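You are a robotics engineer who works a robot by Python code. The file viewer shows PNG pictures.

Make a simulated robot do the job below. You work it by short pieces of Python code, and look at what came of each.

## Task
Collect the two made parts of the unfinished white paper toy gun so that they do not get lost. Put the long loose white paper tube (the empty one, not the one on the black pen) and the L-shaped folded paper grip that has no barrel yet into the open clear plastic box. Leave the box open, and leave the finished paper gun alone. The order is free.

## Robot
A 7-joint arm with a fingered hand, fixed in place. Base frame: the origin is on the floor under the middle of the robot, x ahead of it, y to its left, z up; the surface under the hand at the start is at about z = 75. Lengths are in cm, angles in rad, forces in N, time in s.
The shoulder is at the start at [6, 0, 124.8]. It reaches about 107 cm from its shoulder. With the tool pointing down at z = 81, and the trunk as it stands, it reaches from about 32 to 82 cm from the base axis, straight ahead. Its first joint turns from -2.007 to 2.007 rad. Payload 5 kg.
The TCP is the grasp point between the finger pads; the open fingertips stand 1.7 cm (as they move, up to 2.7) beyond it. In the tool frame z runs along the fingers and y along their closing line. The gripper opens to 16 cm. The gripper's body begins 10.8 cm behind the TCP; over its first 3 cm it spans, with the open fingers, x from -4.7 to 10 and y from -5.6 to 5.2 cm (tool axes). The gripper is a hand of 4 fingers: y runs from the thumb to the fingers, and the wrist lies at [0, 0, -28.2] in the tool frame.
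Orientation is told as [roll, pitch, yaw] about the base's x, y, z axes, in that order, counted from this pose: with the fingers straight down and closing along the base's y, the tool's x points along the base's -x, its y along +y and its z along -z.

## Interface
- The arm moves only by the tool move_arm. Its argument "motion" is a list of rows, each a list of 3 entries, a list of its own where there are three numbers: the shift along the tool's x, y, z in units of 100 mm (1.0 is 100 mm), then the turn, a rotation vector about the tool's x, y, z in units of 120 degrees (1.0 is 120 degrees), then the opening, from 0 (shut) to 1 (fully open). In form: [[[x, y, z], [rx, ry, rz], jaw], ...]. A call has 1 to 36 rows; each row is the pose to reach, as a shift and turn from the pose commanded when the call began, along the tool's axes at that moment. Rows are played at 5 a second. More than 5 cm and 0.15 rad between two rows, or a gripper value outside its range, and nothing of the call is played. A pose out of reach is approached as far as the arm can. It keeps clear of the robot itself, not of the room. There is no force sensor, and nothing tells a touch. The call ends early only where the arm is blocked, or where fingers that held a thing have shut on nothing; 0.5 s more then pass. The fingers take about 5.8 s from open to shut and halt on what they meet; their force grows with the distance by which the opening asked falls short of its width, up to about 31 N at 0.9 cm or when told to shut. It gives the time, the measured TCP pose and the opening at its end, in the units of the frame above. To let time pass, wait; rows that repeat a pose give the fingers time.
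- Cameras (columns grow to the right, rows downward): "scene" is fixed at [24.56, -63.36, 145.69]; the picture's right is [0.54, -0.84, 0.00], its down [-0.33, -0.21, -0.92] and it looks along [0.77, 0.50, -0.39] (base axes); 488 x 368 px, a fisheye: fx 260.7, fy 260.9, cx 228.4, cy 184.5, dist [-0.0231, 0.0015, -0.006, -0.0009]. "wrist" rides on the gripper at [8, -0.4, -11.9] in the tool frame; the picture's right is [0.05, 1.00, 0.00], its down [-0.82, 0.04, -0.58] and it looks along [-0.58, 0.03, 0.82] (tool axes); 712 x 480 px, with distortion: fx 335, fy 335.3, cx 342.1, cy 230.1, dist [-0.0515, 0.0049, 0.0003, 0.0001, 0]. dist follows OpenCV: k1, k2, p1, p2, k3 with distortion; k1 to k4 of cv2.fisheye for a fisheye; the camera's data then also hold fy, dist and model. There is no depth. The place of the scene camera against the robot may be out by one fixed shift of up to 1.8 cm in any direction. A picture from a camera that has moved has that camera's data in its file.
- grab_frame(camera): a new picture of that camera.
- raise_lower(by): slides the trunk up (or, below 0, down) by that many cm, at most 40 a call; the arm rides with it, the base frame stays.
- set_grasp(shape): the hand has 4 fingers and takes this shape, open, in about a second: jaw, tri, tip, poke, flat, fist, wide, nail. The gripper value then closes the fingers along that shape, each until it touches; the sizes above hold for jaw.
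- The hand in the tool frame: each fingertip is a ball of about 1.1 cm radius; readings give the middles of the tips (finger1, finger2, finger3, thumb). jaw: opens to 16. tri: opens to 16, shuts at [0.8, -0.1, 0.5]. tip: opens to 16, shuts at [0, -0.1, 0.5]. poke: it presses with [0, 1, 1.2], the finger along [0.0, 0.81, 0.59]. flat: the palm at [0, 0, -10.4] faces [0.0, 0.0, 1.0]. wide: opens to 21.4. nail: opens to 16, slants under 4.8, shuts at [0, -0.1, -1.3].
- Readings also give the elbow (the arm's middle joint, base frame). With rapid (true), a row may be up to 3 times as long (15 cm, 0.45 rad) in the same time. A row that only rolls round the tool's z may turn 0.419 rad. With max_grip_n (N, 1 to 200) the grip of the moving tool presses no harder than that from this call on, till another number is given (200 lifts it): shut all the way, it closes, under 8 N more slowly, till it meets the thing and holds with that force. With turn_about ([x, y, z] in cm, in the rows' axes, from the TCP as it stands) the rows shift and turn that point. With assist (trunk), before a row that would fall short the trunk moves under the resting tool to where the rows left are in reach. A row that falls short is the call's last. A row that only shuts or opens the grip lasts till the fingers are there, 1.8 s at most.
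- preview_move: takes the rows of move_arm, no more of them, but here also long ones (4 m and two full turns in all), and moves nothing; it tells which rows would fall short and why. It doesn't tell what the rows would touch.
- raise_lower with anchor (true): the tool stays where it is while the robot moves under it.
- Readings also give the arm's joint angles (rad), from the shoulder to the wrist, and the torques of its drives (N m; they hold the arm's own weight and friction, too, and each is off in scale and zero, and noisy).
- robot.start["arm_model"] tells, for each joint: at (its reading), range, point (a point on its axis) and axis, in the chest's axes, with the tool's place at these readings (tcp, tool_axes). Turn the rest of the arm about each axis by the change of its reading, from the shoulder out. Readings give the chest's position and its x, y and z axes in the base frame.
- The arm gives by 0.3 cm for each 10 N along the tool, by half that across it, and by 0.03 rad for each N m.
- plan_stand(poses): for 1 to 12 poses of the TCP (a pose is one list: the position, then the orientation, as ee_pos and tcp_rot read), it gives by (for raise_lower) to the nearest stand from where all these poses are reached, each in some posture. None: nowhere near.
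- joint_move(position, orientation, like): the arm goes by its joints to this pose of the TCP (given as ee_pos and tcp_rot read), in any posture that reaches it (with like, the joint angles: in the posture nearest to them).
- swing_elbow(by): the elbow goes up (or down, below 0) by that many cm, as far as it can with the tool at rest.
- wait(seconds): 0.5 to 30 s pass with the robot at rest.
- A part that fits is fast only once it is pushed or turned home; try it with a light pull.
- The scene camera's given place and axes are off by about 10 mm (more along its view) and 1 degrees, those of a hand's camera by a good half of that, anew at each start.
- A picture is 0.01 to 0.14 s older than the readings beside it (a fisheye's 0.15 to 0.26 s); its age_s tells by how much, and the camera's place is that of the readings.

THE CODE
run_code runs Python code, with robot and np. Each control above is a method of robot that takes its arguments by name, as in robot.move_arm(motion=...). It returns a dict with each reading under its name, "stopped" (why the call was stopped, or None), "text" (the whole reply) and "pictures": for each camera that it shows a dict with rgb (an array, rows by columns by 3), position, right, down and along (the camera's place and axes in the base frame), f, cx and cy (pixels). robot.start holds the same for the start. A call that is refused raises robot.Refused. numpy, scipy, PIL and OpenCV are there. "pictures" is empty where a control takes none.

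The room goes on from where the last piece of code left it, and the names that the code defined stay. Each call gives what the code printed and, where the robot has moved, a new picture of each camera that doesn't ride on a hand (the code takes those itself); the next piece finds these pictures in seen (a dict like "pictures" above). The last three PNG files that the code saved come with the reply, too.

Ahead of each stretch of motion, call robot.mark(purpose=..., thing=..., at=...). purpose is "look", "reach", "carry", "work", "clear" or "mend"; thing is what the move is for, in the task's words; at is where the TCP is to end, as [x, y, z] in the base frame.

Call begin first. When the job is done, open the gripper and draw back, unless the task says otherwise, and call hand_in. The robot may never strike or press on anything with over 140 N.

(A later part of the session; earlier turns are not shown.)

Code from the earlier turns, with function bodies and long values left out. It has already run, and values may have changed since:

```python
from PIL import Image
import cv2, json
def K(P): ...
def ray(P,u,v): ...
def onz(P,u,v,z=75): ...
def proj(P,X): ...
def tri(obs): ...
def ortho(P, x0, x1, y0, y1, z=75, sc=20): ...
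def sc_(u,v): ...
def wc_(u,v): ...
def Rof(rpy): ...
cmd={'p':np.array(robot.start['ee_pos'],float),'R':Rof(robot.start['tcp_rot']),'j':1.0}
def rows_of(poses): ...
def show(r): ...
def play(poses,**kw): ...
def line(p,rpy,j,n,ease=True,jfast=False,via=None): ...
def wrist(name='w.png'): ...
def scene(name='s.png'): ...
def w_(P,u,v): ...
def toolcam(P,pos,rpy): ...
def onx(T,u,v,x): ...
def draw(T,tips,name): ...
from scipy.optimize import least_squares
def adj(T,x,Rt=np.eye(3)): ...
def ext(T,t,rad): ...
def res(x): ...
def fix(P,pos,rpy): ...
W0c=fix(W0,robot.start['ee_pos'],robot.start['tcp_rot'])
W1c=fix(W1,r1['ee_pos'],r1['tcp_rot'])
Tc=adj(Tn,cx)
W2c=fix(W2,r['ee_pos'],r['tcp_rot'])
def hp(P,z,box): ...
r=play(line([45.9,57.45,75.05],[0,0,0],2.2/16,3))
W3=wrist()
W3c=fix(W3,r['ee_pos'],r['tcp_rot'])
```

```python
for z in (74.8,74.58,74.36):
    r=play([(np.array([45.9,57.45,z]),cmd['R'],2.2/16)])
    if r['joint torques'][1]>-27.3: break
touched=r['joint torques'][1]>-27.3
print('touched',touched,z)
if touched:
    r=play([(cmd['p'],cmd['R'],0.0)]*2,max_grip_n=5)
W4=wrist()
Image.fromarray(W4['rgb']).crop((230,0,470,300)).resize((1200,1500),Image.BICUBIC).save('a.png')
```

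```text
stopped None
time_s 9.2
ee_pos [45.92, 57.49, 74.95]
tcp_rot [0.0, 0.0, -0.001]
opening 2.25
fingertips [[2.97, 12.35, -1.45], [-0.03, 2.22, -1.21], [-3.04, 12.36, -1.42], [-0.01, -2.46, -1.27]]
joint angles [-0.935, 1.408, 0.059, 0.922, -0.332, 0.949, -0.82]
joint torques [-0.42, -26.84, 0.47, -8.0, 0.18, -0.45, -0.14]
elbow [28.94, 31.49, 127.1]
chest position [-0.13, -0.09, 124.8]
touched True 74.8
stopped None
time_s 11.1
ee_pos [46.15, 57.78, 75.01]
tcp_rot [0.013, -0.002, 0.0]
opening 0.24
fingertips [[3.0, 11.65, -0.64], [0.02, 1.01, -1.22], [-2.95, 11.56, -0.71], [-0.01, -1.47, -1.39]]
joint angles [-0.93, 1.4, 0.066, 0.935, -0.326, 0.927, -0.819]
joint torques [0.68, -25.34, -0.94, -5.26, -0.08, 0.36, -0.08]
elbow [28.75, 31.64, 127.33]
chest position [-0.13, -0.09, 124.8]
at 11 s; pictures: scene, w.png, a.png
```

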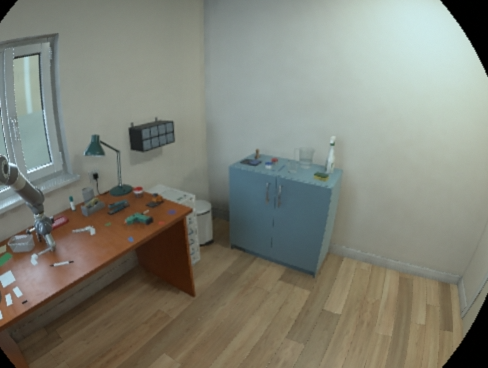

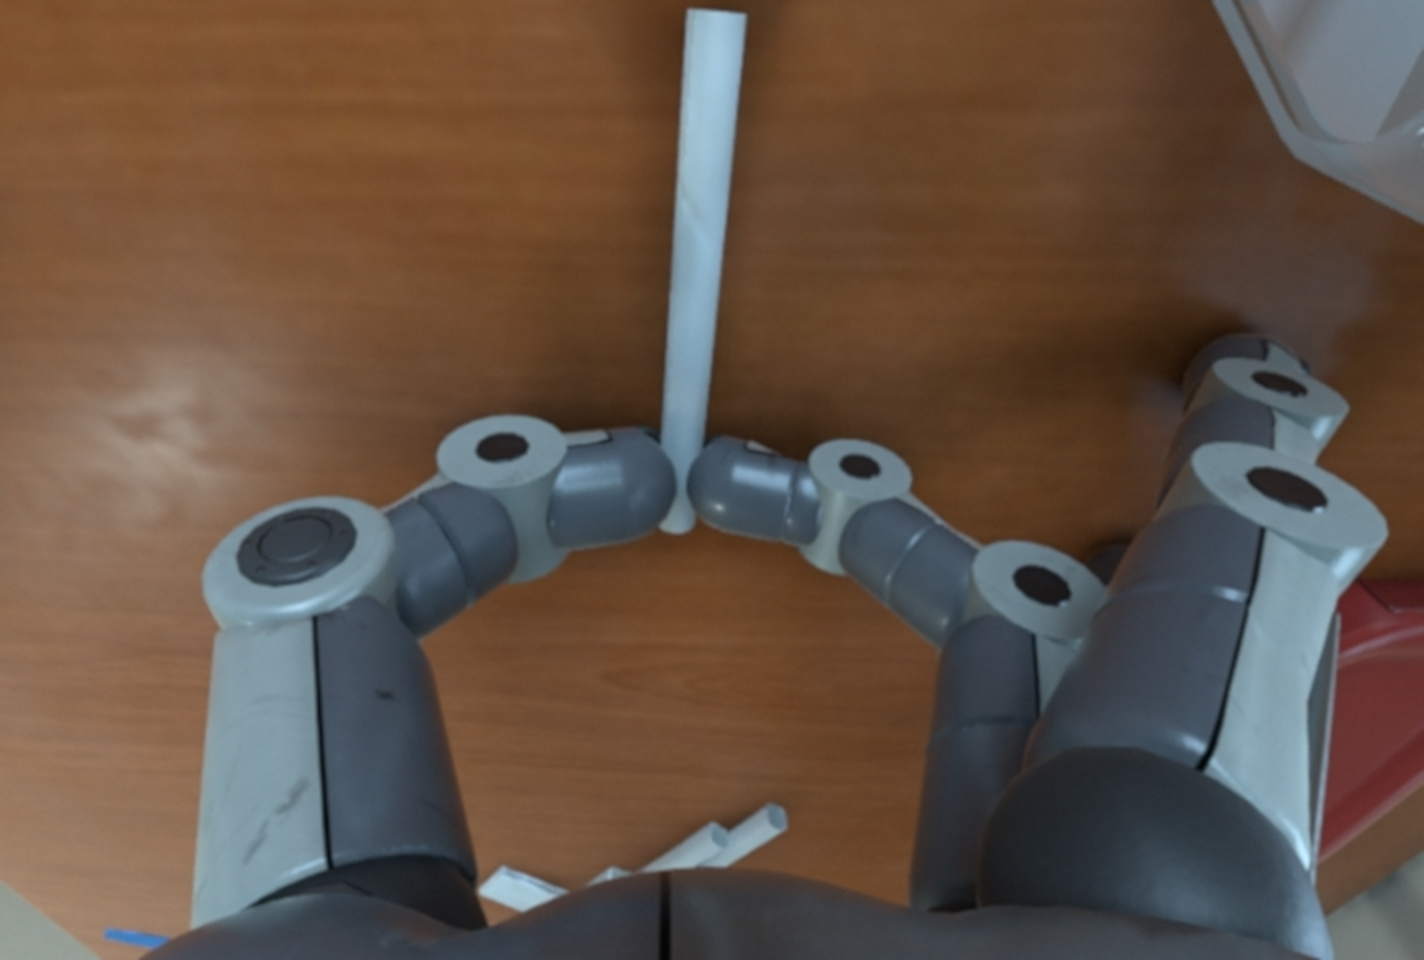

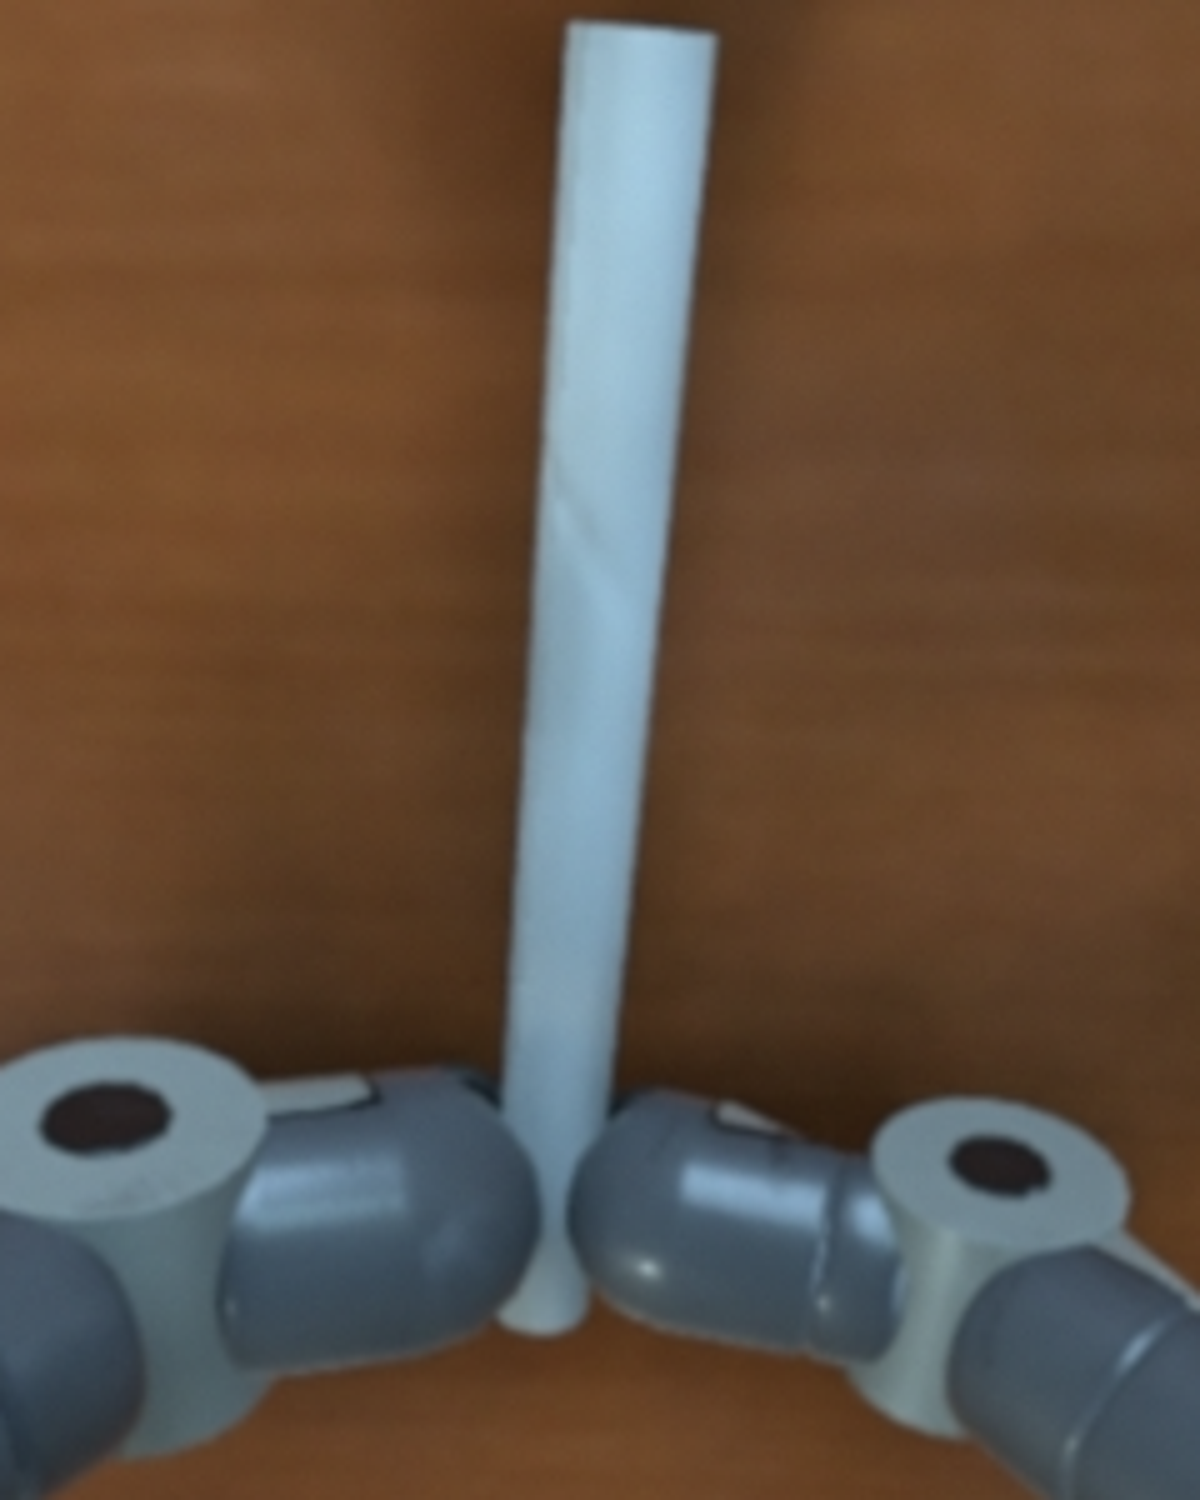

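```python
robot.mark(purpose='carry',thing='long loose white paper tube',at=[33.2,70.4,81.5])
r=play([(np.array([45.9,57.45,74.8+0.8*i]),cmd['R'],0.0) for i in range(1,6)])
r5=r;W5=wrist();S5=scene()
Image.fromarray(W5['rgb']).crop((230,0,470,300)).resize((1200,1500),Image.BICUBIC).save('a.png')
```

```text
stopped None
time_s 12.6
ee_pos [45.96, 57.64, 78.6]
tcp_rot [0.0, -0.001, 0.0]
opening 0.2
fingertips [[3.03, 10.9, -0.18], [0.02, 1.01, -1.22], [-3.04, 10.93, -0.2], [-0.01, -1.47, -1.39]]
joint angles [-0.932, 1.318, 0.061, 1.0, -0.337, 0.963, -0.824]
joint torques [-0.71, -27.77, 0.8, -9.27, -0.01, -0.12, -0.09]
elbow [28.91, 31.21, 130.53]
chest position [-0.1, -0.05, 124.79]
at 13 s; pictures: scene, w.png, s.png, a.png
```

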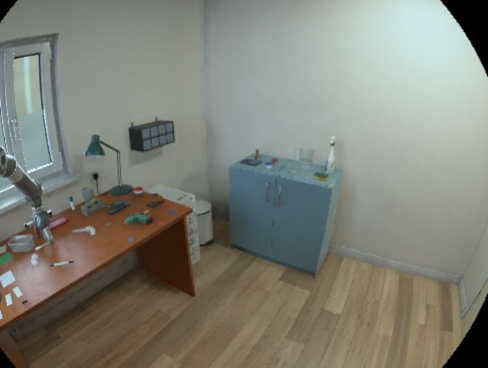

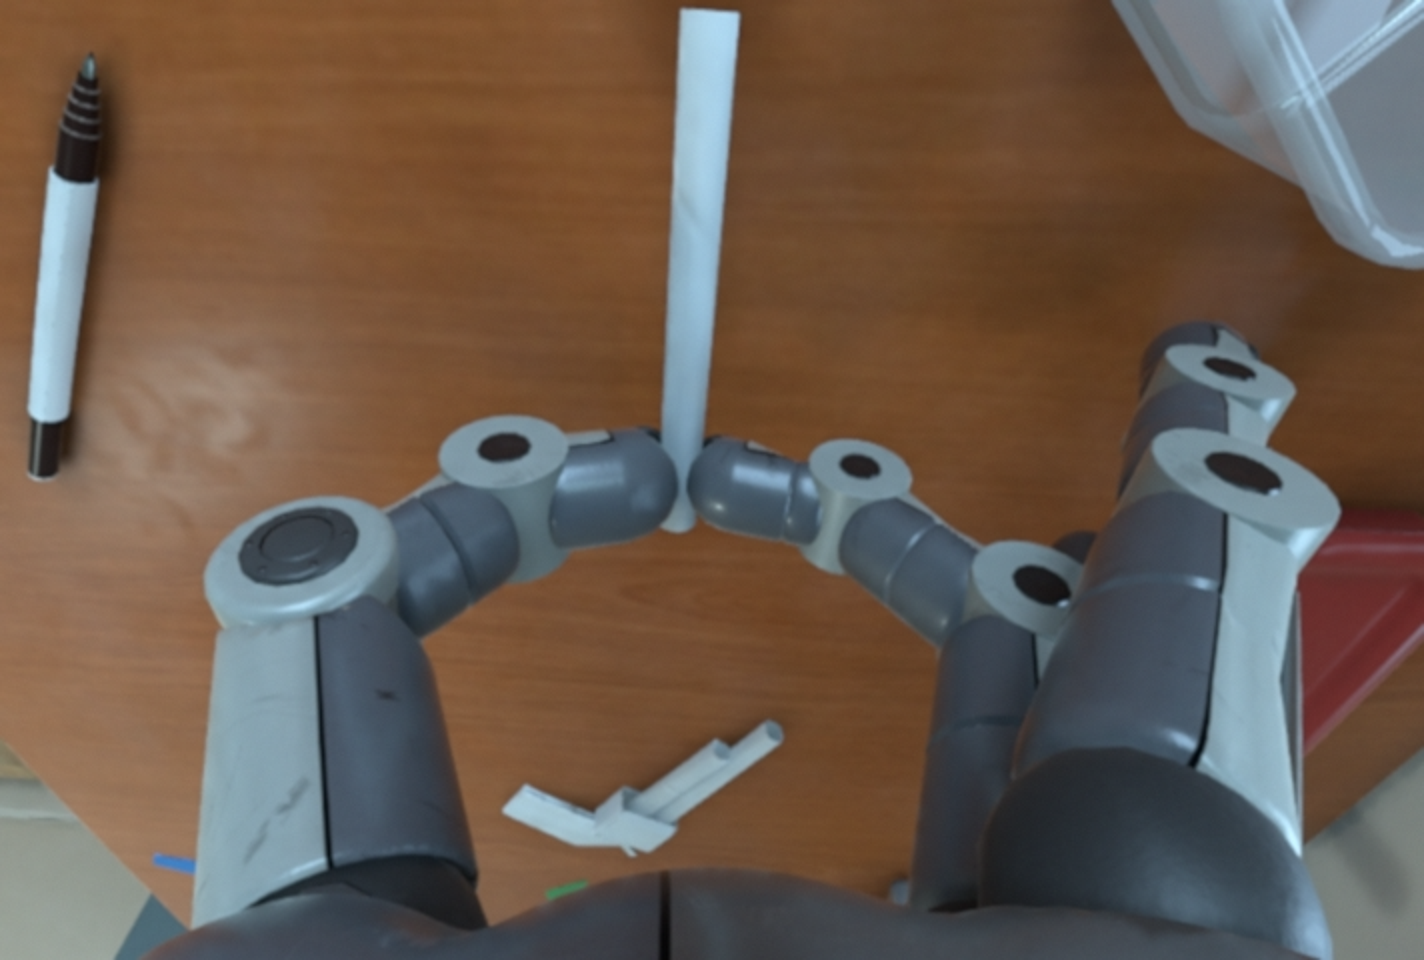

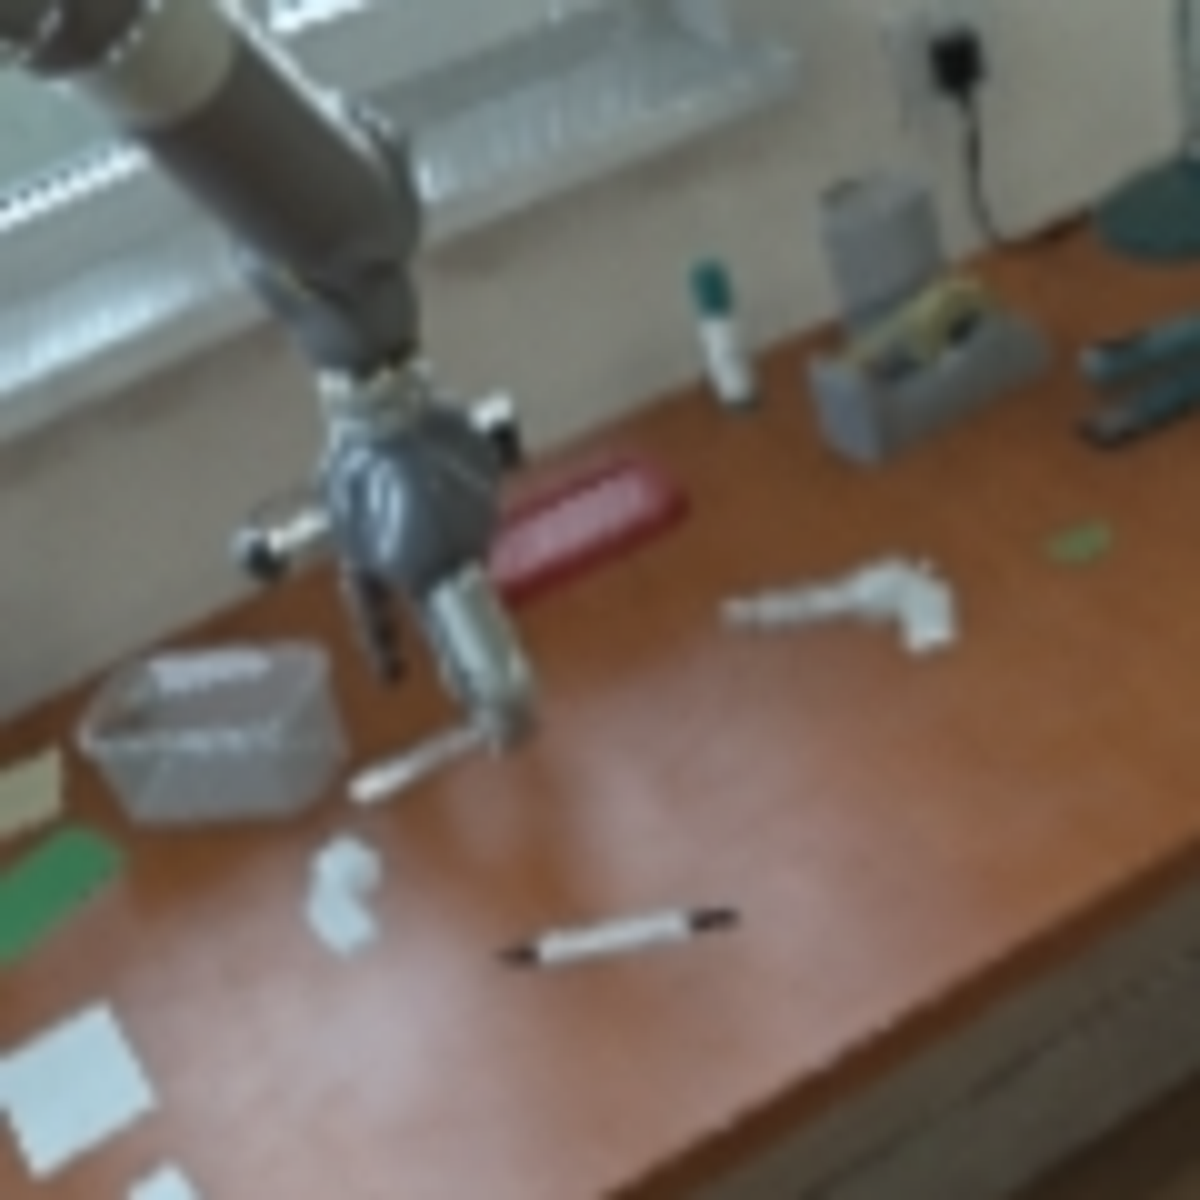

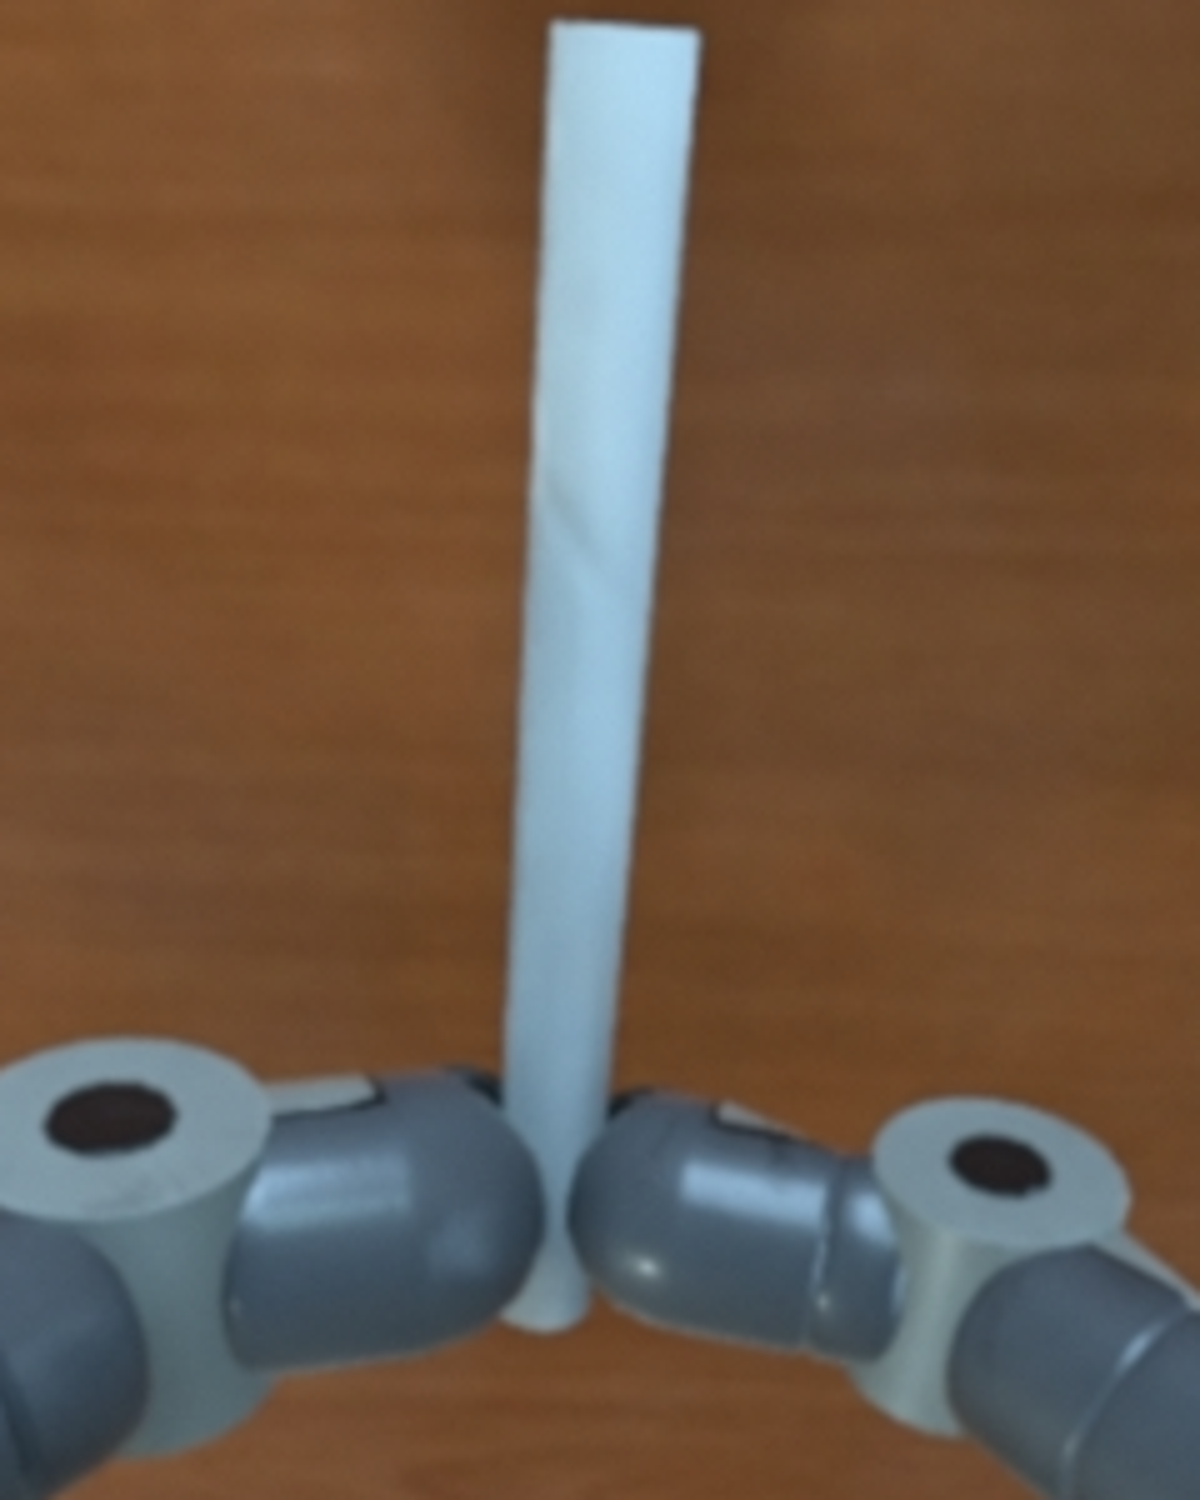

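```python
def s10(P,u,v): return (P,(u+.5)/10-.5,(v+.5)/10-.5+170)
print('desk back',onz(*w_(W0c,1424,280),74.8),onz(*w_(W0c,1300,465),74.8),onz(*s10(S5,0,722),74.8),onz(*s10(S5,700,380),74.8))
def yz(o):
    d=ray(*o);return o[0]['position'][1:],d[1:]
for a in [s10(S5,0,440),s10(S5,700,125)]:
    p,d=yz(a);print('sill line z at y=82,85,88,91',[round(p[1]+d[1]/d[0]*(y-p[0]),1) for y in(82,85,88,91)])
for a in [w_(W0c,1424,632),w_(W0c,1297,765)]:
    p,d=yz(a);print('wrist sill line z',[round(p[1]+d[1]/d[0]*(y-p[0]),1) for y in(82,85,88,91)])
box=dict(c=np.array([32.05,70.8]),ang=np.radians(-40),L=15.0,W=8.8,r=2.2,top=81.0,bot=74.8,tap=0.7)
def outline(b,inset=0,z=None,n=10):
    u=np.array([np.cos(b['ang']),np.sin(b['ang'])]);v=np.array([-u[1],u[0]]);pts=[]
    a,c=b['L']/2-b['r'],b['W']/2-b['r']
    for k,(sa,sc) in enumerate([(1,1),(-1,1),(-1,-1),(1,-1)]):
        for q in np.linspace(0,np.pi/2,n)+k*np.pi/2:
            pts.append(b['c']+u*(sa*a+(b['r']-inset)*np.cos(q))+v*(sc*c+(b['r']-inset)*np.sin(q)))
    pts.append(pts[0]);pts=np.array(pts);s=np.r_[0,np.cumsum(np.linalg.norm(np.diff(pts,axis=0),axis=1))];t=np.linspace(0,s[-1],160)
    return np.c_[np.interp(t,s,pts[:,0]),np.interp(t,s,pts[:,1]),np.full(160,b['top'] if z is None else z)]
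def boxpts(b):
    return np.vstack([outline(b),outline(b,0.55)]+[outline(b,0.55+b['tap']*t,b['top']+(b['bot']-b['top'])*t) for t in np.linspace(0.05,1,16)])
def segd(P,a,b):
    ab=b-a;t=np.clip((P-a)@ab/(ab@ab),0,1);return np.linalg.norm(P-a-t[:,None]*ab,axis=1).min()
def chain(n,pts,rad): return [(n+str(i),np.array(a,float),np.array(b,float),rad) for i,(a,b) in enumerate(zip(pts[:-1],pts[1:]))]
for n,u,v,x in [('th dist',504,447,1.3),('th mid',298,546,1.5),('f2 dist',860,467,1.1),('f2 mid',1041,584,1.2),('f1 dist',1229,368,4.1),('f1 mid',1243,472,4.2)]:
    print(n,onx(Tc,u,v,x))
handN=chain('th',[[0,-1.47,-1.39],[0,-3.7,-2.1],[0,-5.9,-5.4],[0,-3,-12]],1.35)+chain('f2',[[0,1,-1.22],[0,3.4,-1.8],[0,5.5,-5.2],[0,2.5,-12]],1.15)+chain('f1',[[3,10.9,-.2],[3,9.2,-2.3],[3,6.9,-5.7],[3,2.5,-12]],1.15)+chain('f3',[[-3,10.9,-.2],[-3,9.2,-2.3],[-3,6.9,-5.7],[-3,2.5,-12]],1.15)+chain('cam',[[8.8,-.4,-13],[4,0,-14]],2.3)
tube=chain('tube',[[-1.75,-.2,-.3],[8.75,-.3,-.3]],0.5)
def clear(p,R,caps,BP):
    o={}
    for n,a,b,rad in caps:
        A,B=p+R@a,p+R@b;o[n]=(round(segd(BP,A,B)-rad,2),round(min(A[2],B[2])-rad,2))
    return o
BP=boxpts(box)
ps=line([33.4,69.3,88.5],[0.1,0,-0.35],0,18,via=[[45.9,57.45,88],[42,61,90]])
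for p,R,j in ps:
    o=clear(p,R,handN+tube,BP);k=min(o,key=lambda k:o[k][0]);print(p,k,o[k])
R=Rof([0.1,-0.73,-0.35]);p=np.array([33.2,70.4,81.7]);print(clear(p,R,handN+tube,BP),p+R@tube[0][2],p-28.2*R[:,2])
print(robot.preview_move(motion=rows_of(ps+[(p+[0,0,3],R,0),(p,R,0)]))['text'])
```

```text
desk back [48.32 93.27 74.8 ] [63.78 93.19 74.8 ] [21.27 92.07 74.8 ] [76.18 92.15 74.8 ]
sill line z at y=82,85,88,91 [np.float64(94.1), np.float64(93.0), np.float64(92.0), np.float64(90.9)]
sill line z at y=82,85,88,91 [np.float64(94.7), np.float64(93.6), np.float64(92.5), np.float64(91.5)]
wrist sill line z [np.float64(95.5), np.float64(93.8), np.float64(92.1), np.float64(90.5)]
wrist sill line z [np.float64(95.8), np.float64(94.1), np.float64(92.5), np.float64(90.8)]
th dist [ 1.3  -3.78 -2.02]
th mid [ 1.5  -6.24 -5.34]
f2 dist [ 1.1   3.39 -1.78]
f2 mid [ 1.2   5.77 -5.06]
f1 dist [ 4.1   9.36 -2.43]
f1 mid [ 4.2   7.09 -5.92]
[45.89 57.46 79.67] f10 (np.float64(2.3), np.float64(78.75))
[45.84 57.51 80.69] f10 (np.float64(2.28), np.float64(79.82))
[45.73 57.61 81.82] f10 (np.float64(2.52), np.float64(80.99))
[45.54 57.78 82.97] f10 (np.float64(3.07), np.float64(82.2))
[45.25 58.04 84.11] f10 (np.float64(3.79), np.float64(83.4))
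[44.85 58.42 85.18] f10 (np.float64(4.58), np.float64(84.54))
[44.32 58.91 86.14] f10 (np.float64(5.36), np.float64(85.57))
[43.67 59.52 86.98] f10 (np.float64(6.08), np.float64(86.48))
[42.88 60.26 87.66] tube0 (np.float64(6.71), np.float64(87.41))
[41.96 61.12 88.19] tube0 (np.float64(7.04), np.float64(87.94))
[40.94 62.09 88.58] tube0 (np.float64(7.33), np.float64(88.32))
[39.83 63.14 88.82] tube0 (np.float64(7.57), np.float64(88.56))
[38.66 64.25 88.93] tube0 (np.float64(7.68), np.float64(88.68))
[37.47 65.39 88.95] tube0 (np.float64(7.7), np.float64(88.7))
[36.3  66.51 88.88] tube0 (np.float64(7.64), np.float64(88.64))
[35.2  67.56 88.77] tube0 (np.float64(7.53), np.float64(88.53))
[34.22 68.51 88.63] tube0 (np.float64(7.4), np.float64(88.4))
[33.4 69.3 88.5] tube0 (np.float64(7.27), np.float64(88.27))
{'th0': (np.float64(0.64), np.float64(81.27)), 'th1': (np.float64(0.65), np.float64(81.63)), 'th2': (np.float64(3.49), np.float64(83.91)), 'f20': (np.float64(1.31), np.float64(81.53)), 'f21': (np.float64(1.31), np.float64(82.14)), 'f22': (np.float64(3.82), np.float64(84.81)), 'f10': (np.float64(2.03), np.float64(79.51)), 'f11': (np.float64(1.59), np.float64(80.94)), 'f12': (np.float64(2.32), np.float64(83.29)), 'f30': (np.float64(5.62), np.float64(83.51)), 'f31': (np.float64(5.59), np.float64(84.94)), 'f32': (np.float64(6.4), np.float64(87.29)), 'cam0': (np.float64(5.28), np.float64(83.14)), 'tube0': (np.float64(0.63), np.float64(75.57))} [26.79 72.39 76.07] [ 14.66  74.17 102.61]
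every row is in reach
fingertips at the last pose, as now bent (base frame): [[34.1, 81.7, 80.6], [32.8, 71.6, 82.6], [38.3, 80.1, 84.6], [31.9, 69.2, 82.6]]
at 13 s; pictures: scene
```

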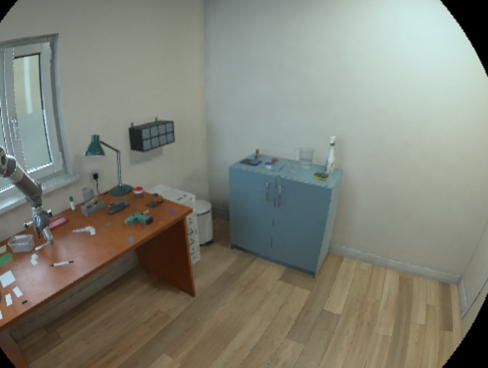

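```python
ps=line([33.4,69.6,88.5],[0.1,0,-0.38],0,15,via=[[45.9,57.45,88],[42,61,90]])
r=play(ps)
r6=r;W6=wrist();S6=scene();W6c=fix(W6,r['ee_pos'],r['tcp_rot'])
def overlay(P,curves,name,s=2):
    im=np.array(Image.fromarray(P['rgb']).resize((P['rgb'].shape[1]*s,P['rgb'].shape[0]*s),Image.BICUBIC))
    for c in curves:
        uv=(proj(P,c)+.5)*s-.5
        for q in uv:
            if np.all(np.abs(q)<5000): cv2.circle(im,tuple(int(v) for v in q.round()),1,(255,255,0),-1)
    Image.fromarray(im).save(name);return im
overlay(W6c,[outline(box),outline(box,1.25,75)],'a.png');
```

```text
stopped None
time_s 16.0
ee_pos [33.48, 69.63, 88.4]
tcp_rot [0.097, 0.001, -0.385]
opening 0.19
fingertips [[3.03, 10.9, -0.18], [0.02, 1.01, -1.22], [-3.04, 10.93, -0.2], [-0.01, -1.47, -1.39]]
joint angles [-1.213, 1.192, -0.038, 0.981, -0.225, 1.018, -0.286]
joint torques [-0.11, -29.35, 0.54, -9.61, 0.21, -0.29, -0.09]
elbow [19.32, 35.19, 135.29]
chest position [-0.1, -0.06, 124.79]
at 16 s; pictures: scene, w.png, s.png, a.png
```

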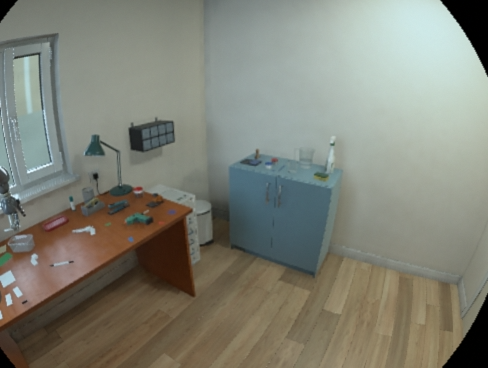

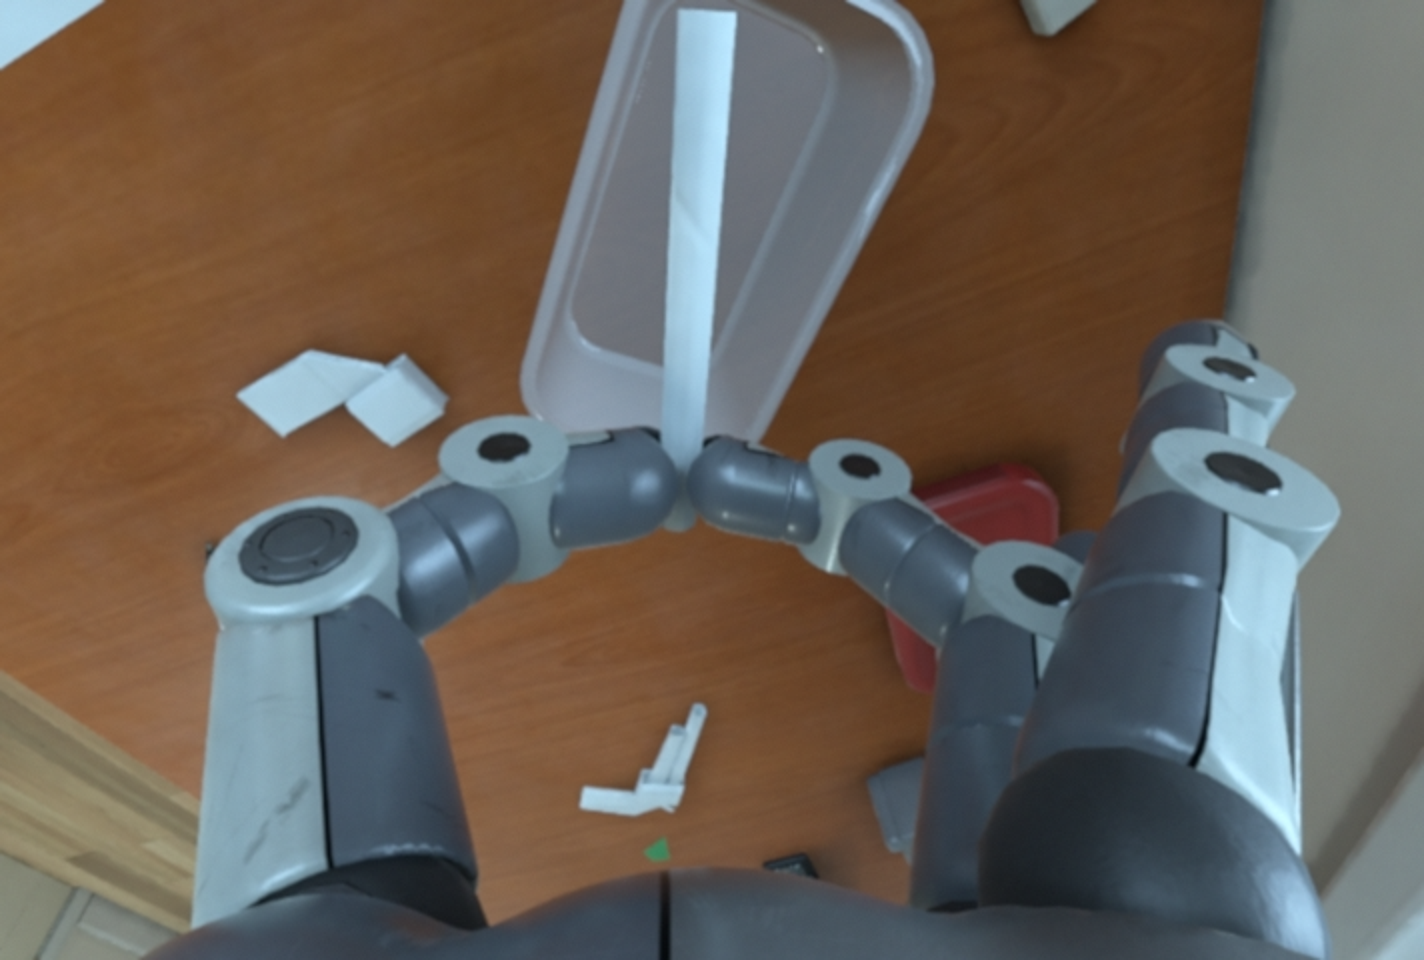

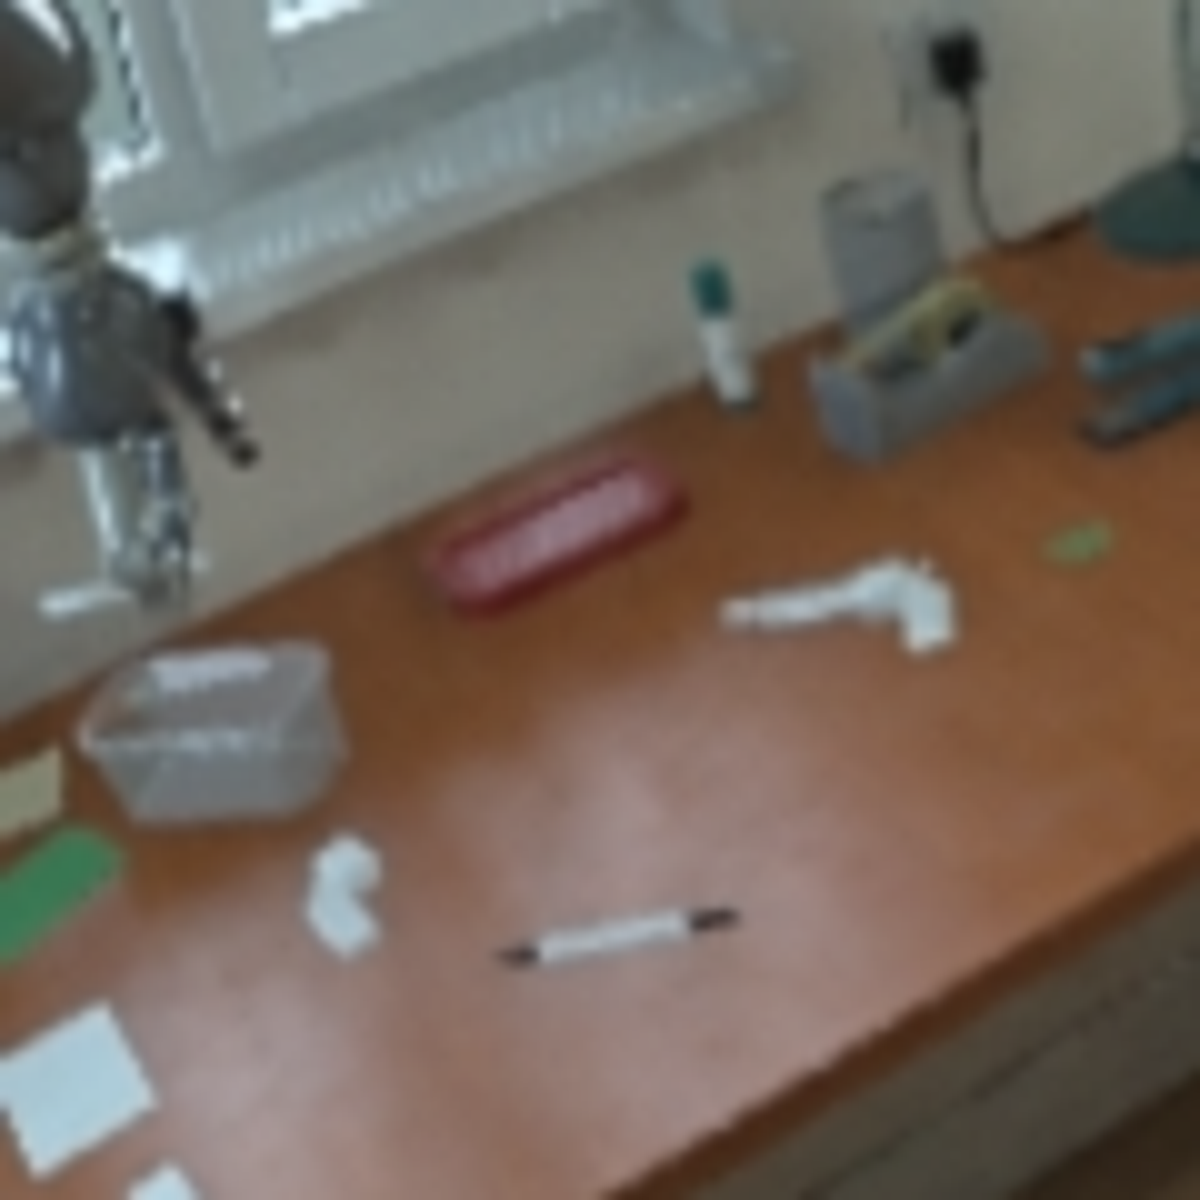

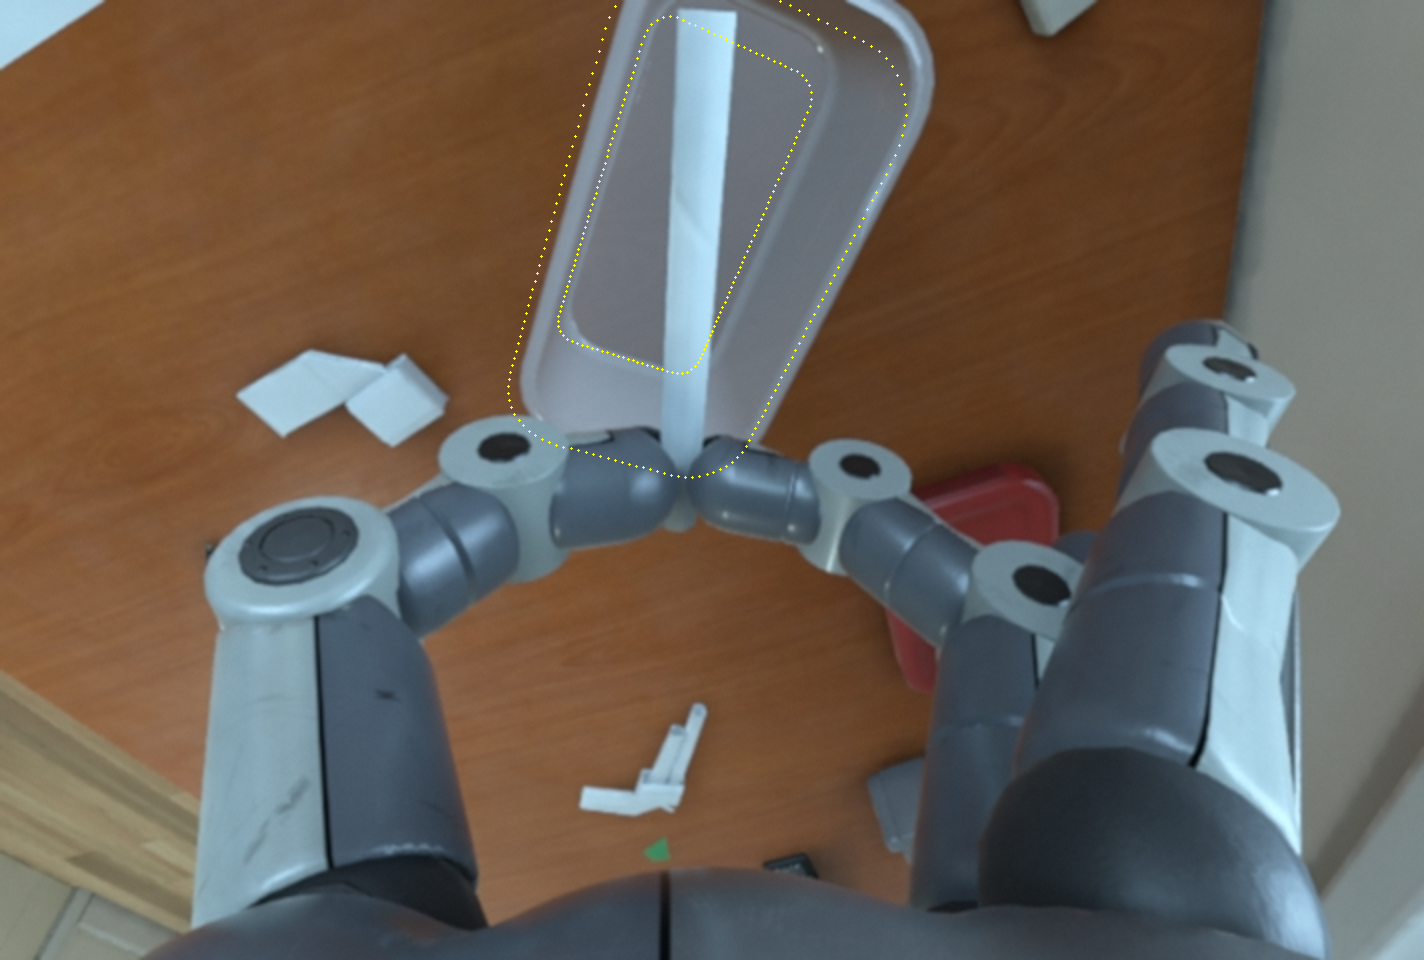

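```python
W5c=fix(W5,r5['ee_pos'],r5['tcp_rot'])
rim=[(W6c,[(624,0),(590,115),(560,220),(535,320),(520,383),(529,412),(762,440),(815,337),(870,232),(920,135),(934,80),(924,35),(897,0)]),
(W1c,[(1424,218),(1340,268),(1270,310),(1220,325),(1170,308),(1120,250),(1047,85),(1074,0)]),
(W0c,[(1388,0),(1320,55),(1250,110),(1215,124),(1183,103),(1143,20)]),(W5c,[(1400,267),(1340,245)])]
def sdf(b,X):
    u=np.array([np.cos(b['ang']),np.sin(b['ang'])]);v=np.array([-u[1],u[0]]);d=X[:2]-b['c']
    q=np.abs([d@u,d@v])-[b['L']/2-b['r'],b['W']/2-b['r']]
    return np.linalg.norm(np.maximum(q,0))+min(max(q),0)-b['r']
def mk(x): return dict(c=x[:2],ang=x[2],L=x[3],W=x[4],r=x[5],top=x[6],bot=74.9,tap=0.7)
f=least_squares(lambda x:[sdf(mk(x),onz(*w_(P,*q),x[6])) for P,l in rim for q in l],[32,71,-0.7,15.5,8.8,2.2,81])
print(f.x,np.degrees(f.x[2]),f.fun);box=mk(f.x);BP=boxpts(box)
overlay(W6c,[outline(box),outline(box,0.55),outline(box,1.25,74.9)],'a.png')
Image.fromarray(ortho(W6c,28,41,46,63,75.8,70)).save('o.png')
Image.fromarray(W6['rgb']).crop((105,160,245,240)).resize((1400,800),Image.BICUBIC).save('b.png')
```

```text
[31.85 71.51 -0.7  16.29  9.11  2.6  80.47] -40.21600754867203 [ 0.02  0.03  0.02 -0.08 -0.03  0.04  0.17  0.1   0.09  0.07  0.02 -0.02
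  0.01  0.12 -0.06 -0.06  0.06 -0.01  0.09  0.03  0.01 -0.16 -0.12 -0.14
 -0.08 -0.08 -0.02  0.01 -0.02]
at 16 s; pictures: a.png, o.png, b.png
```

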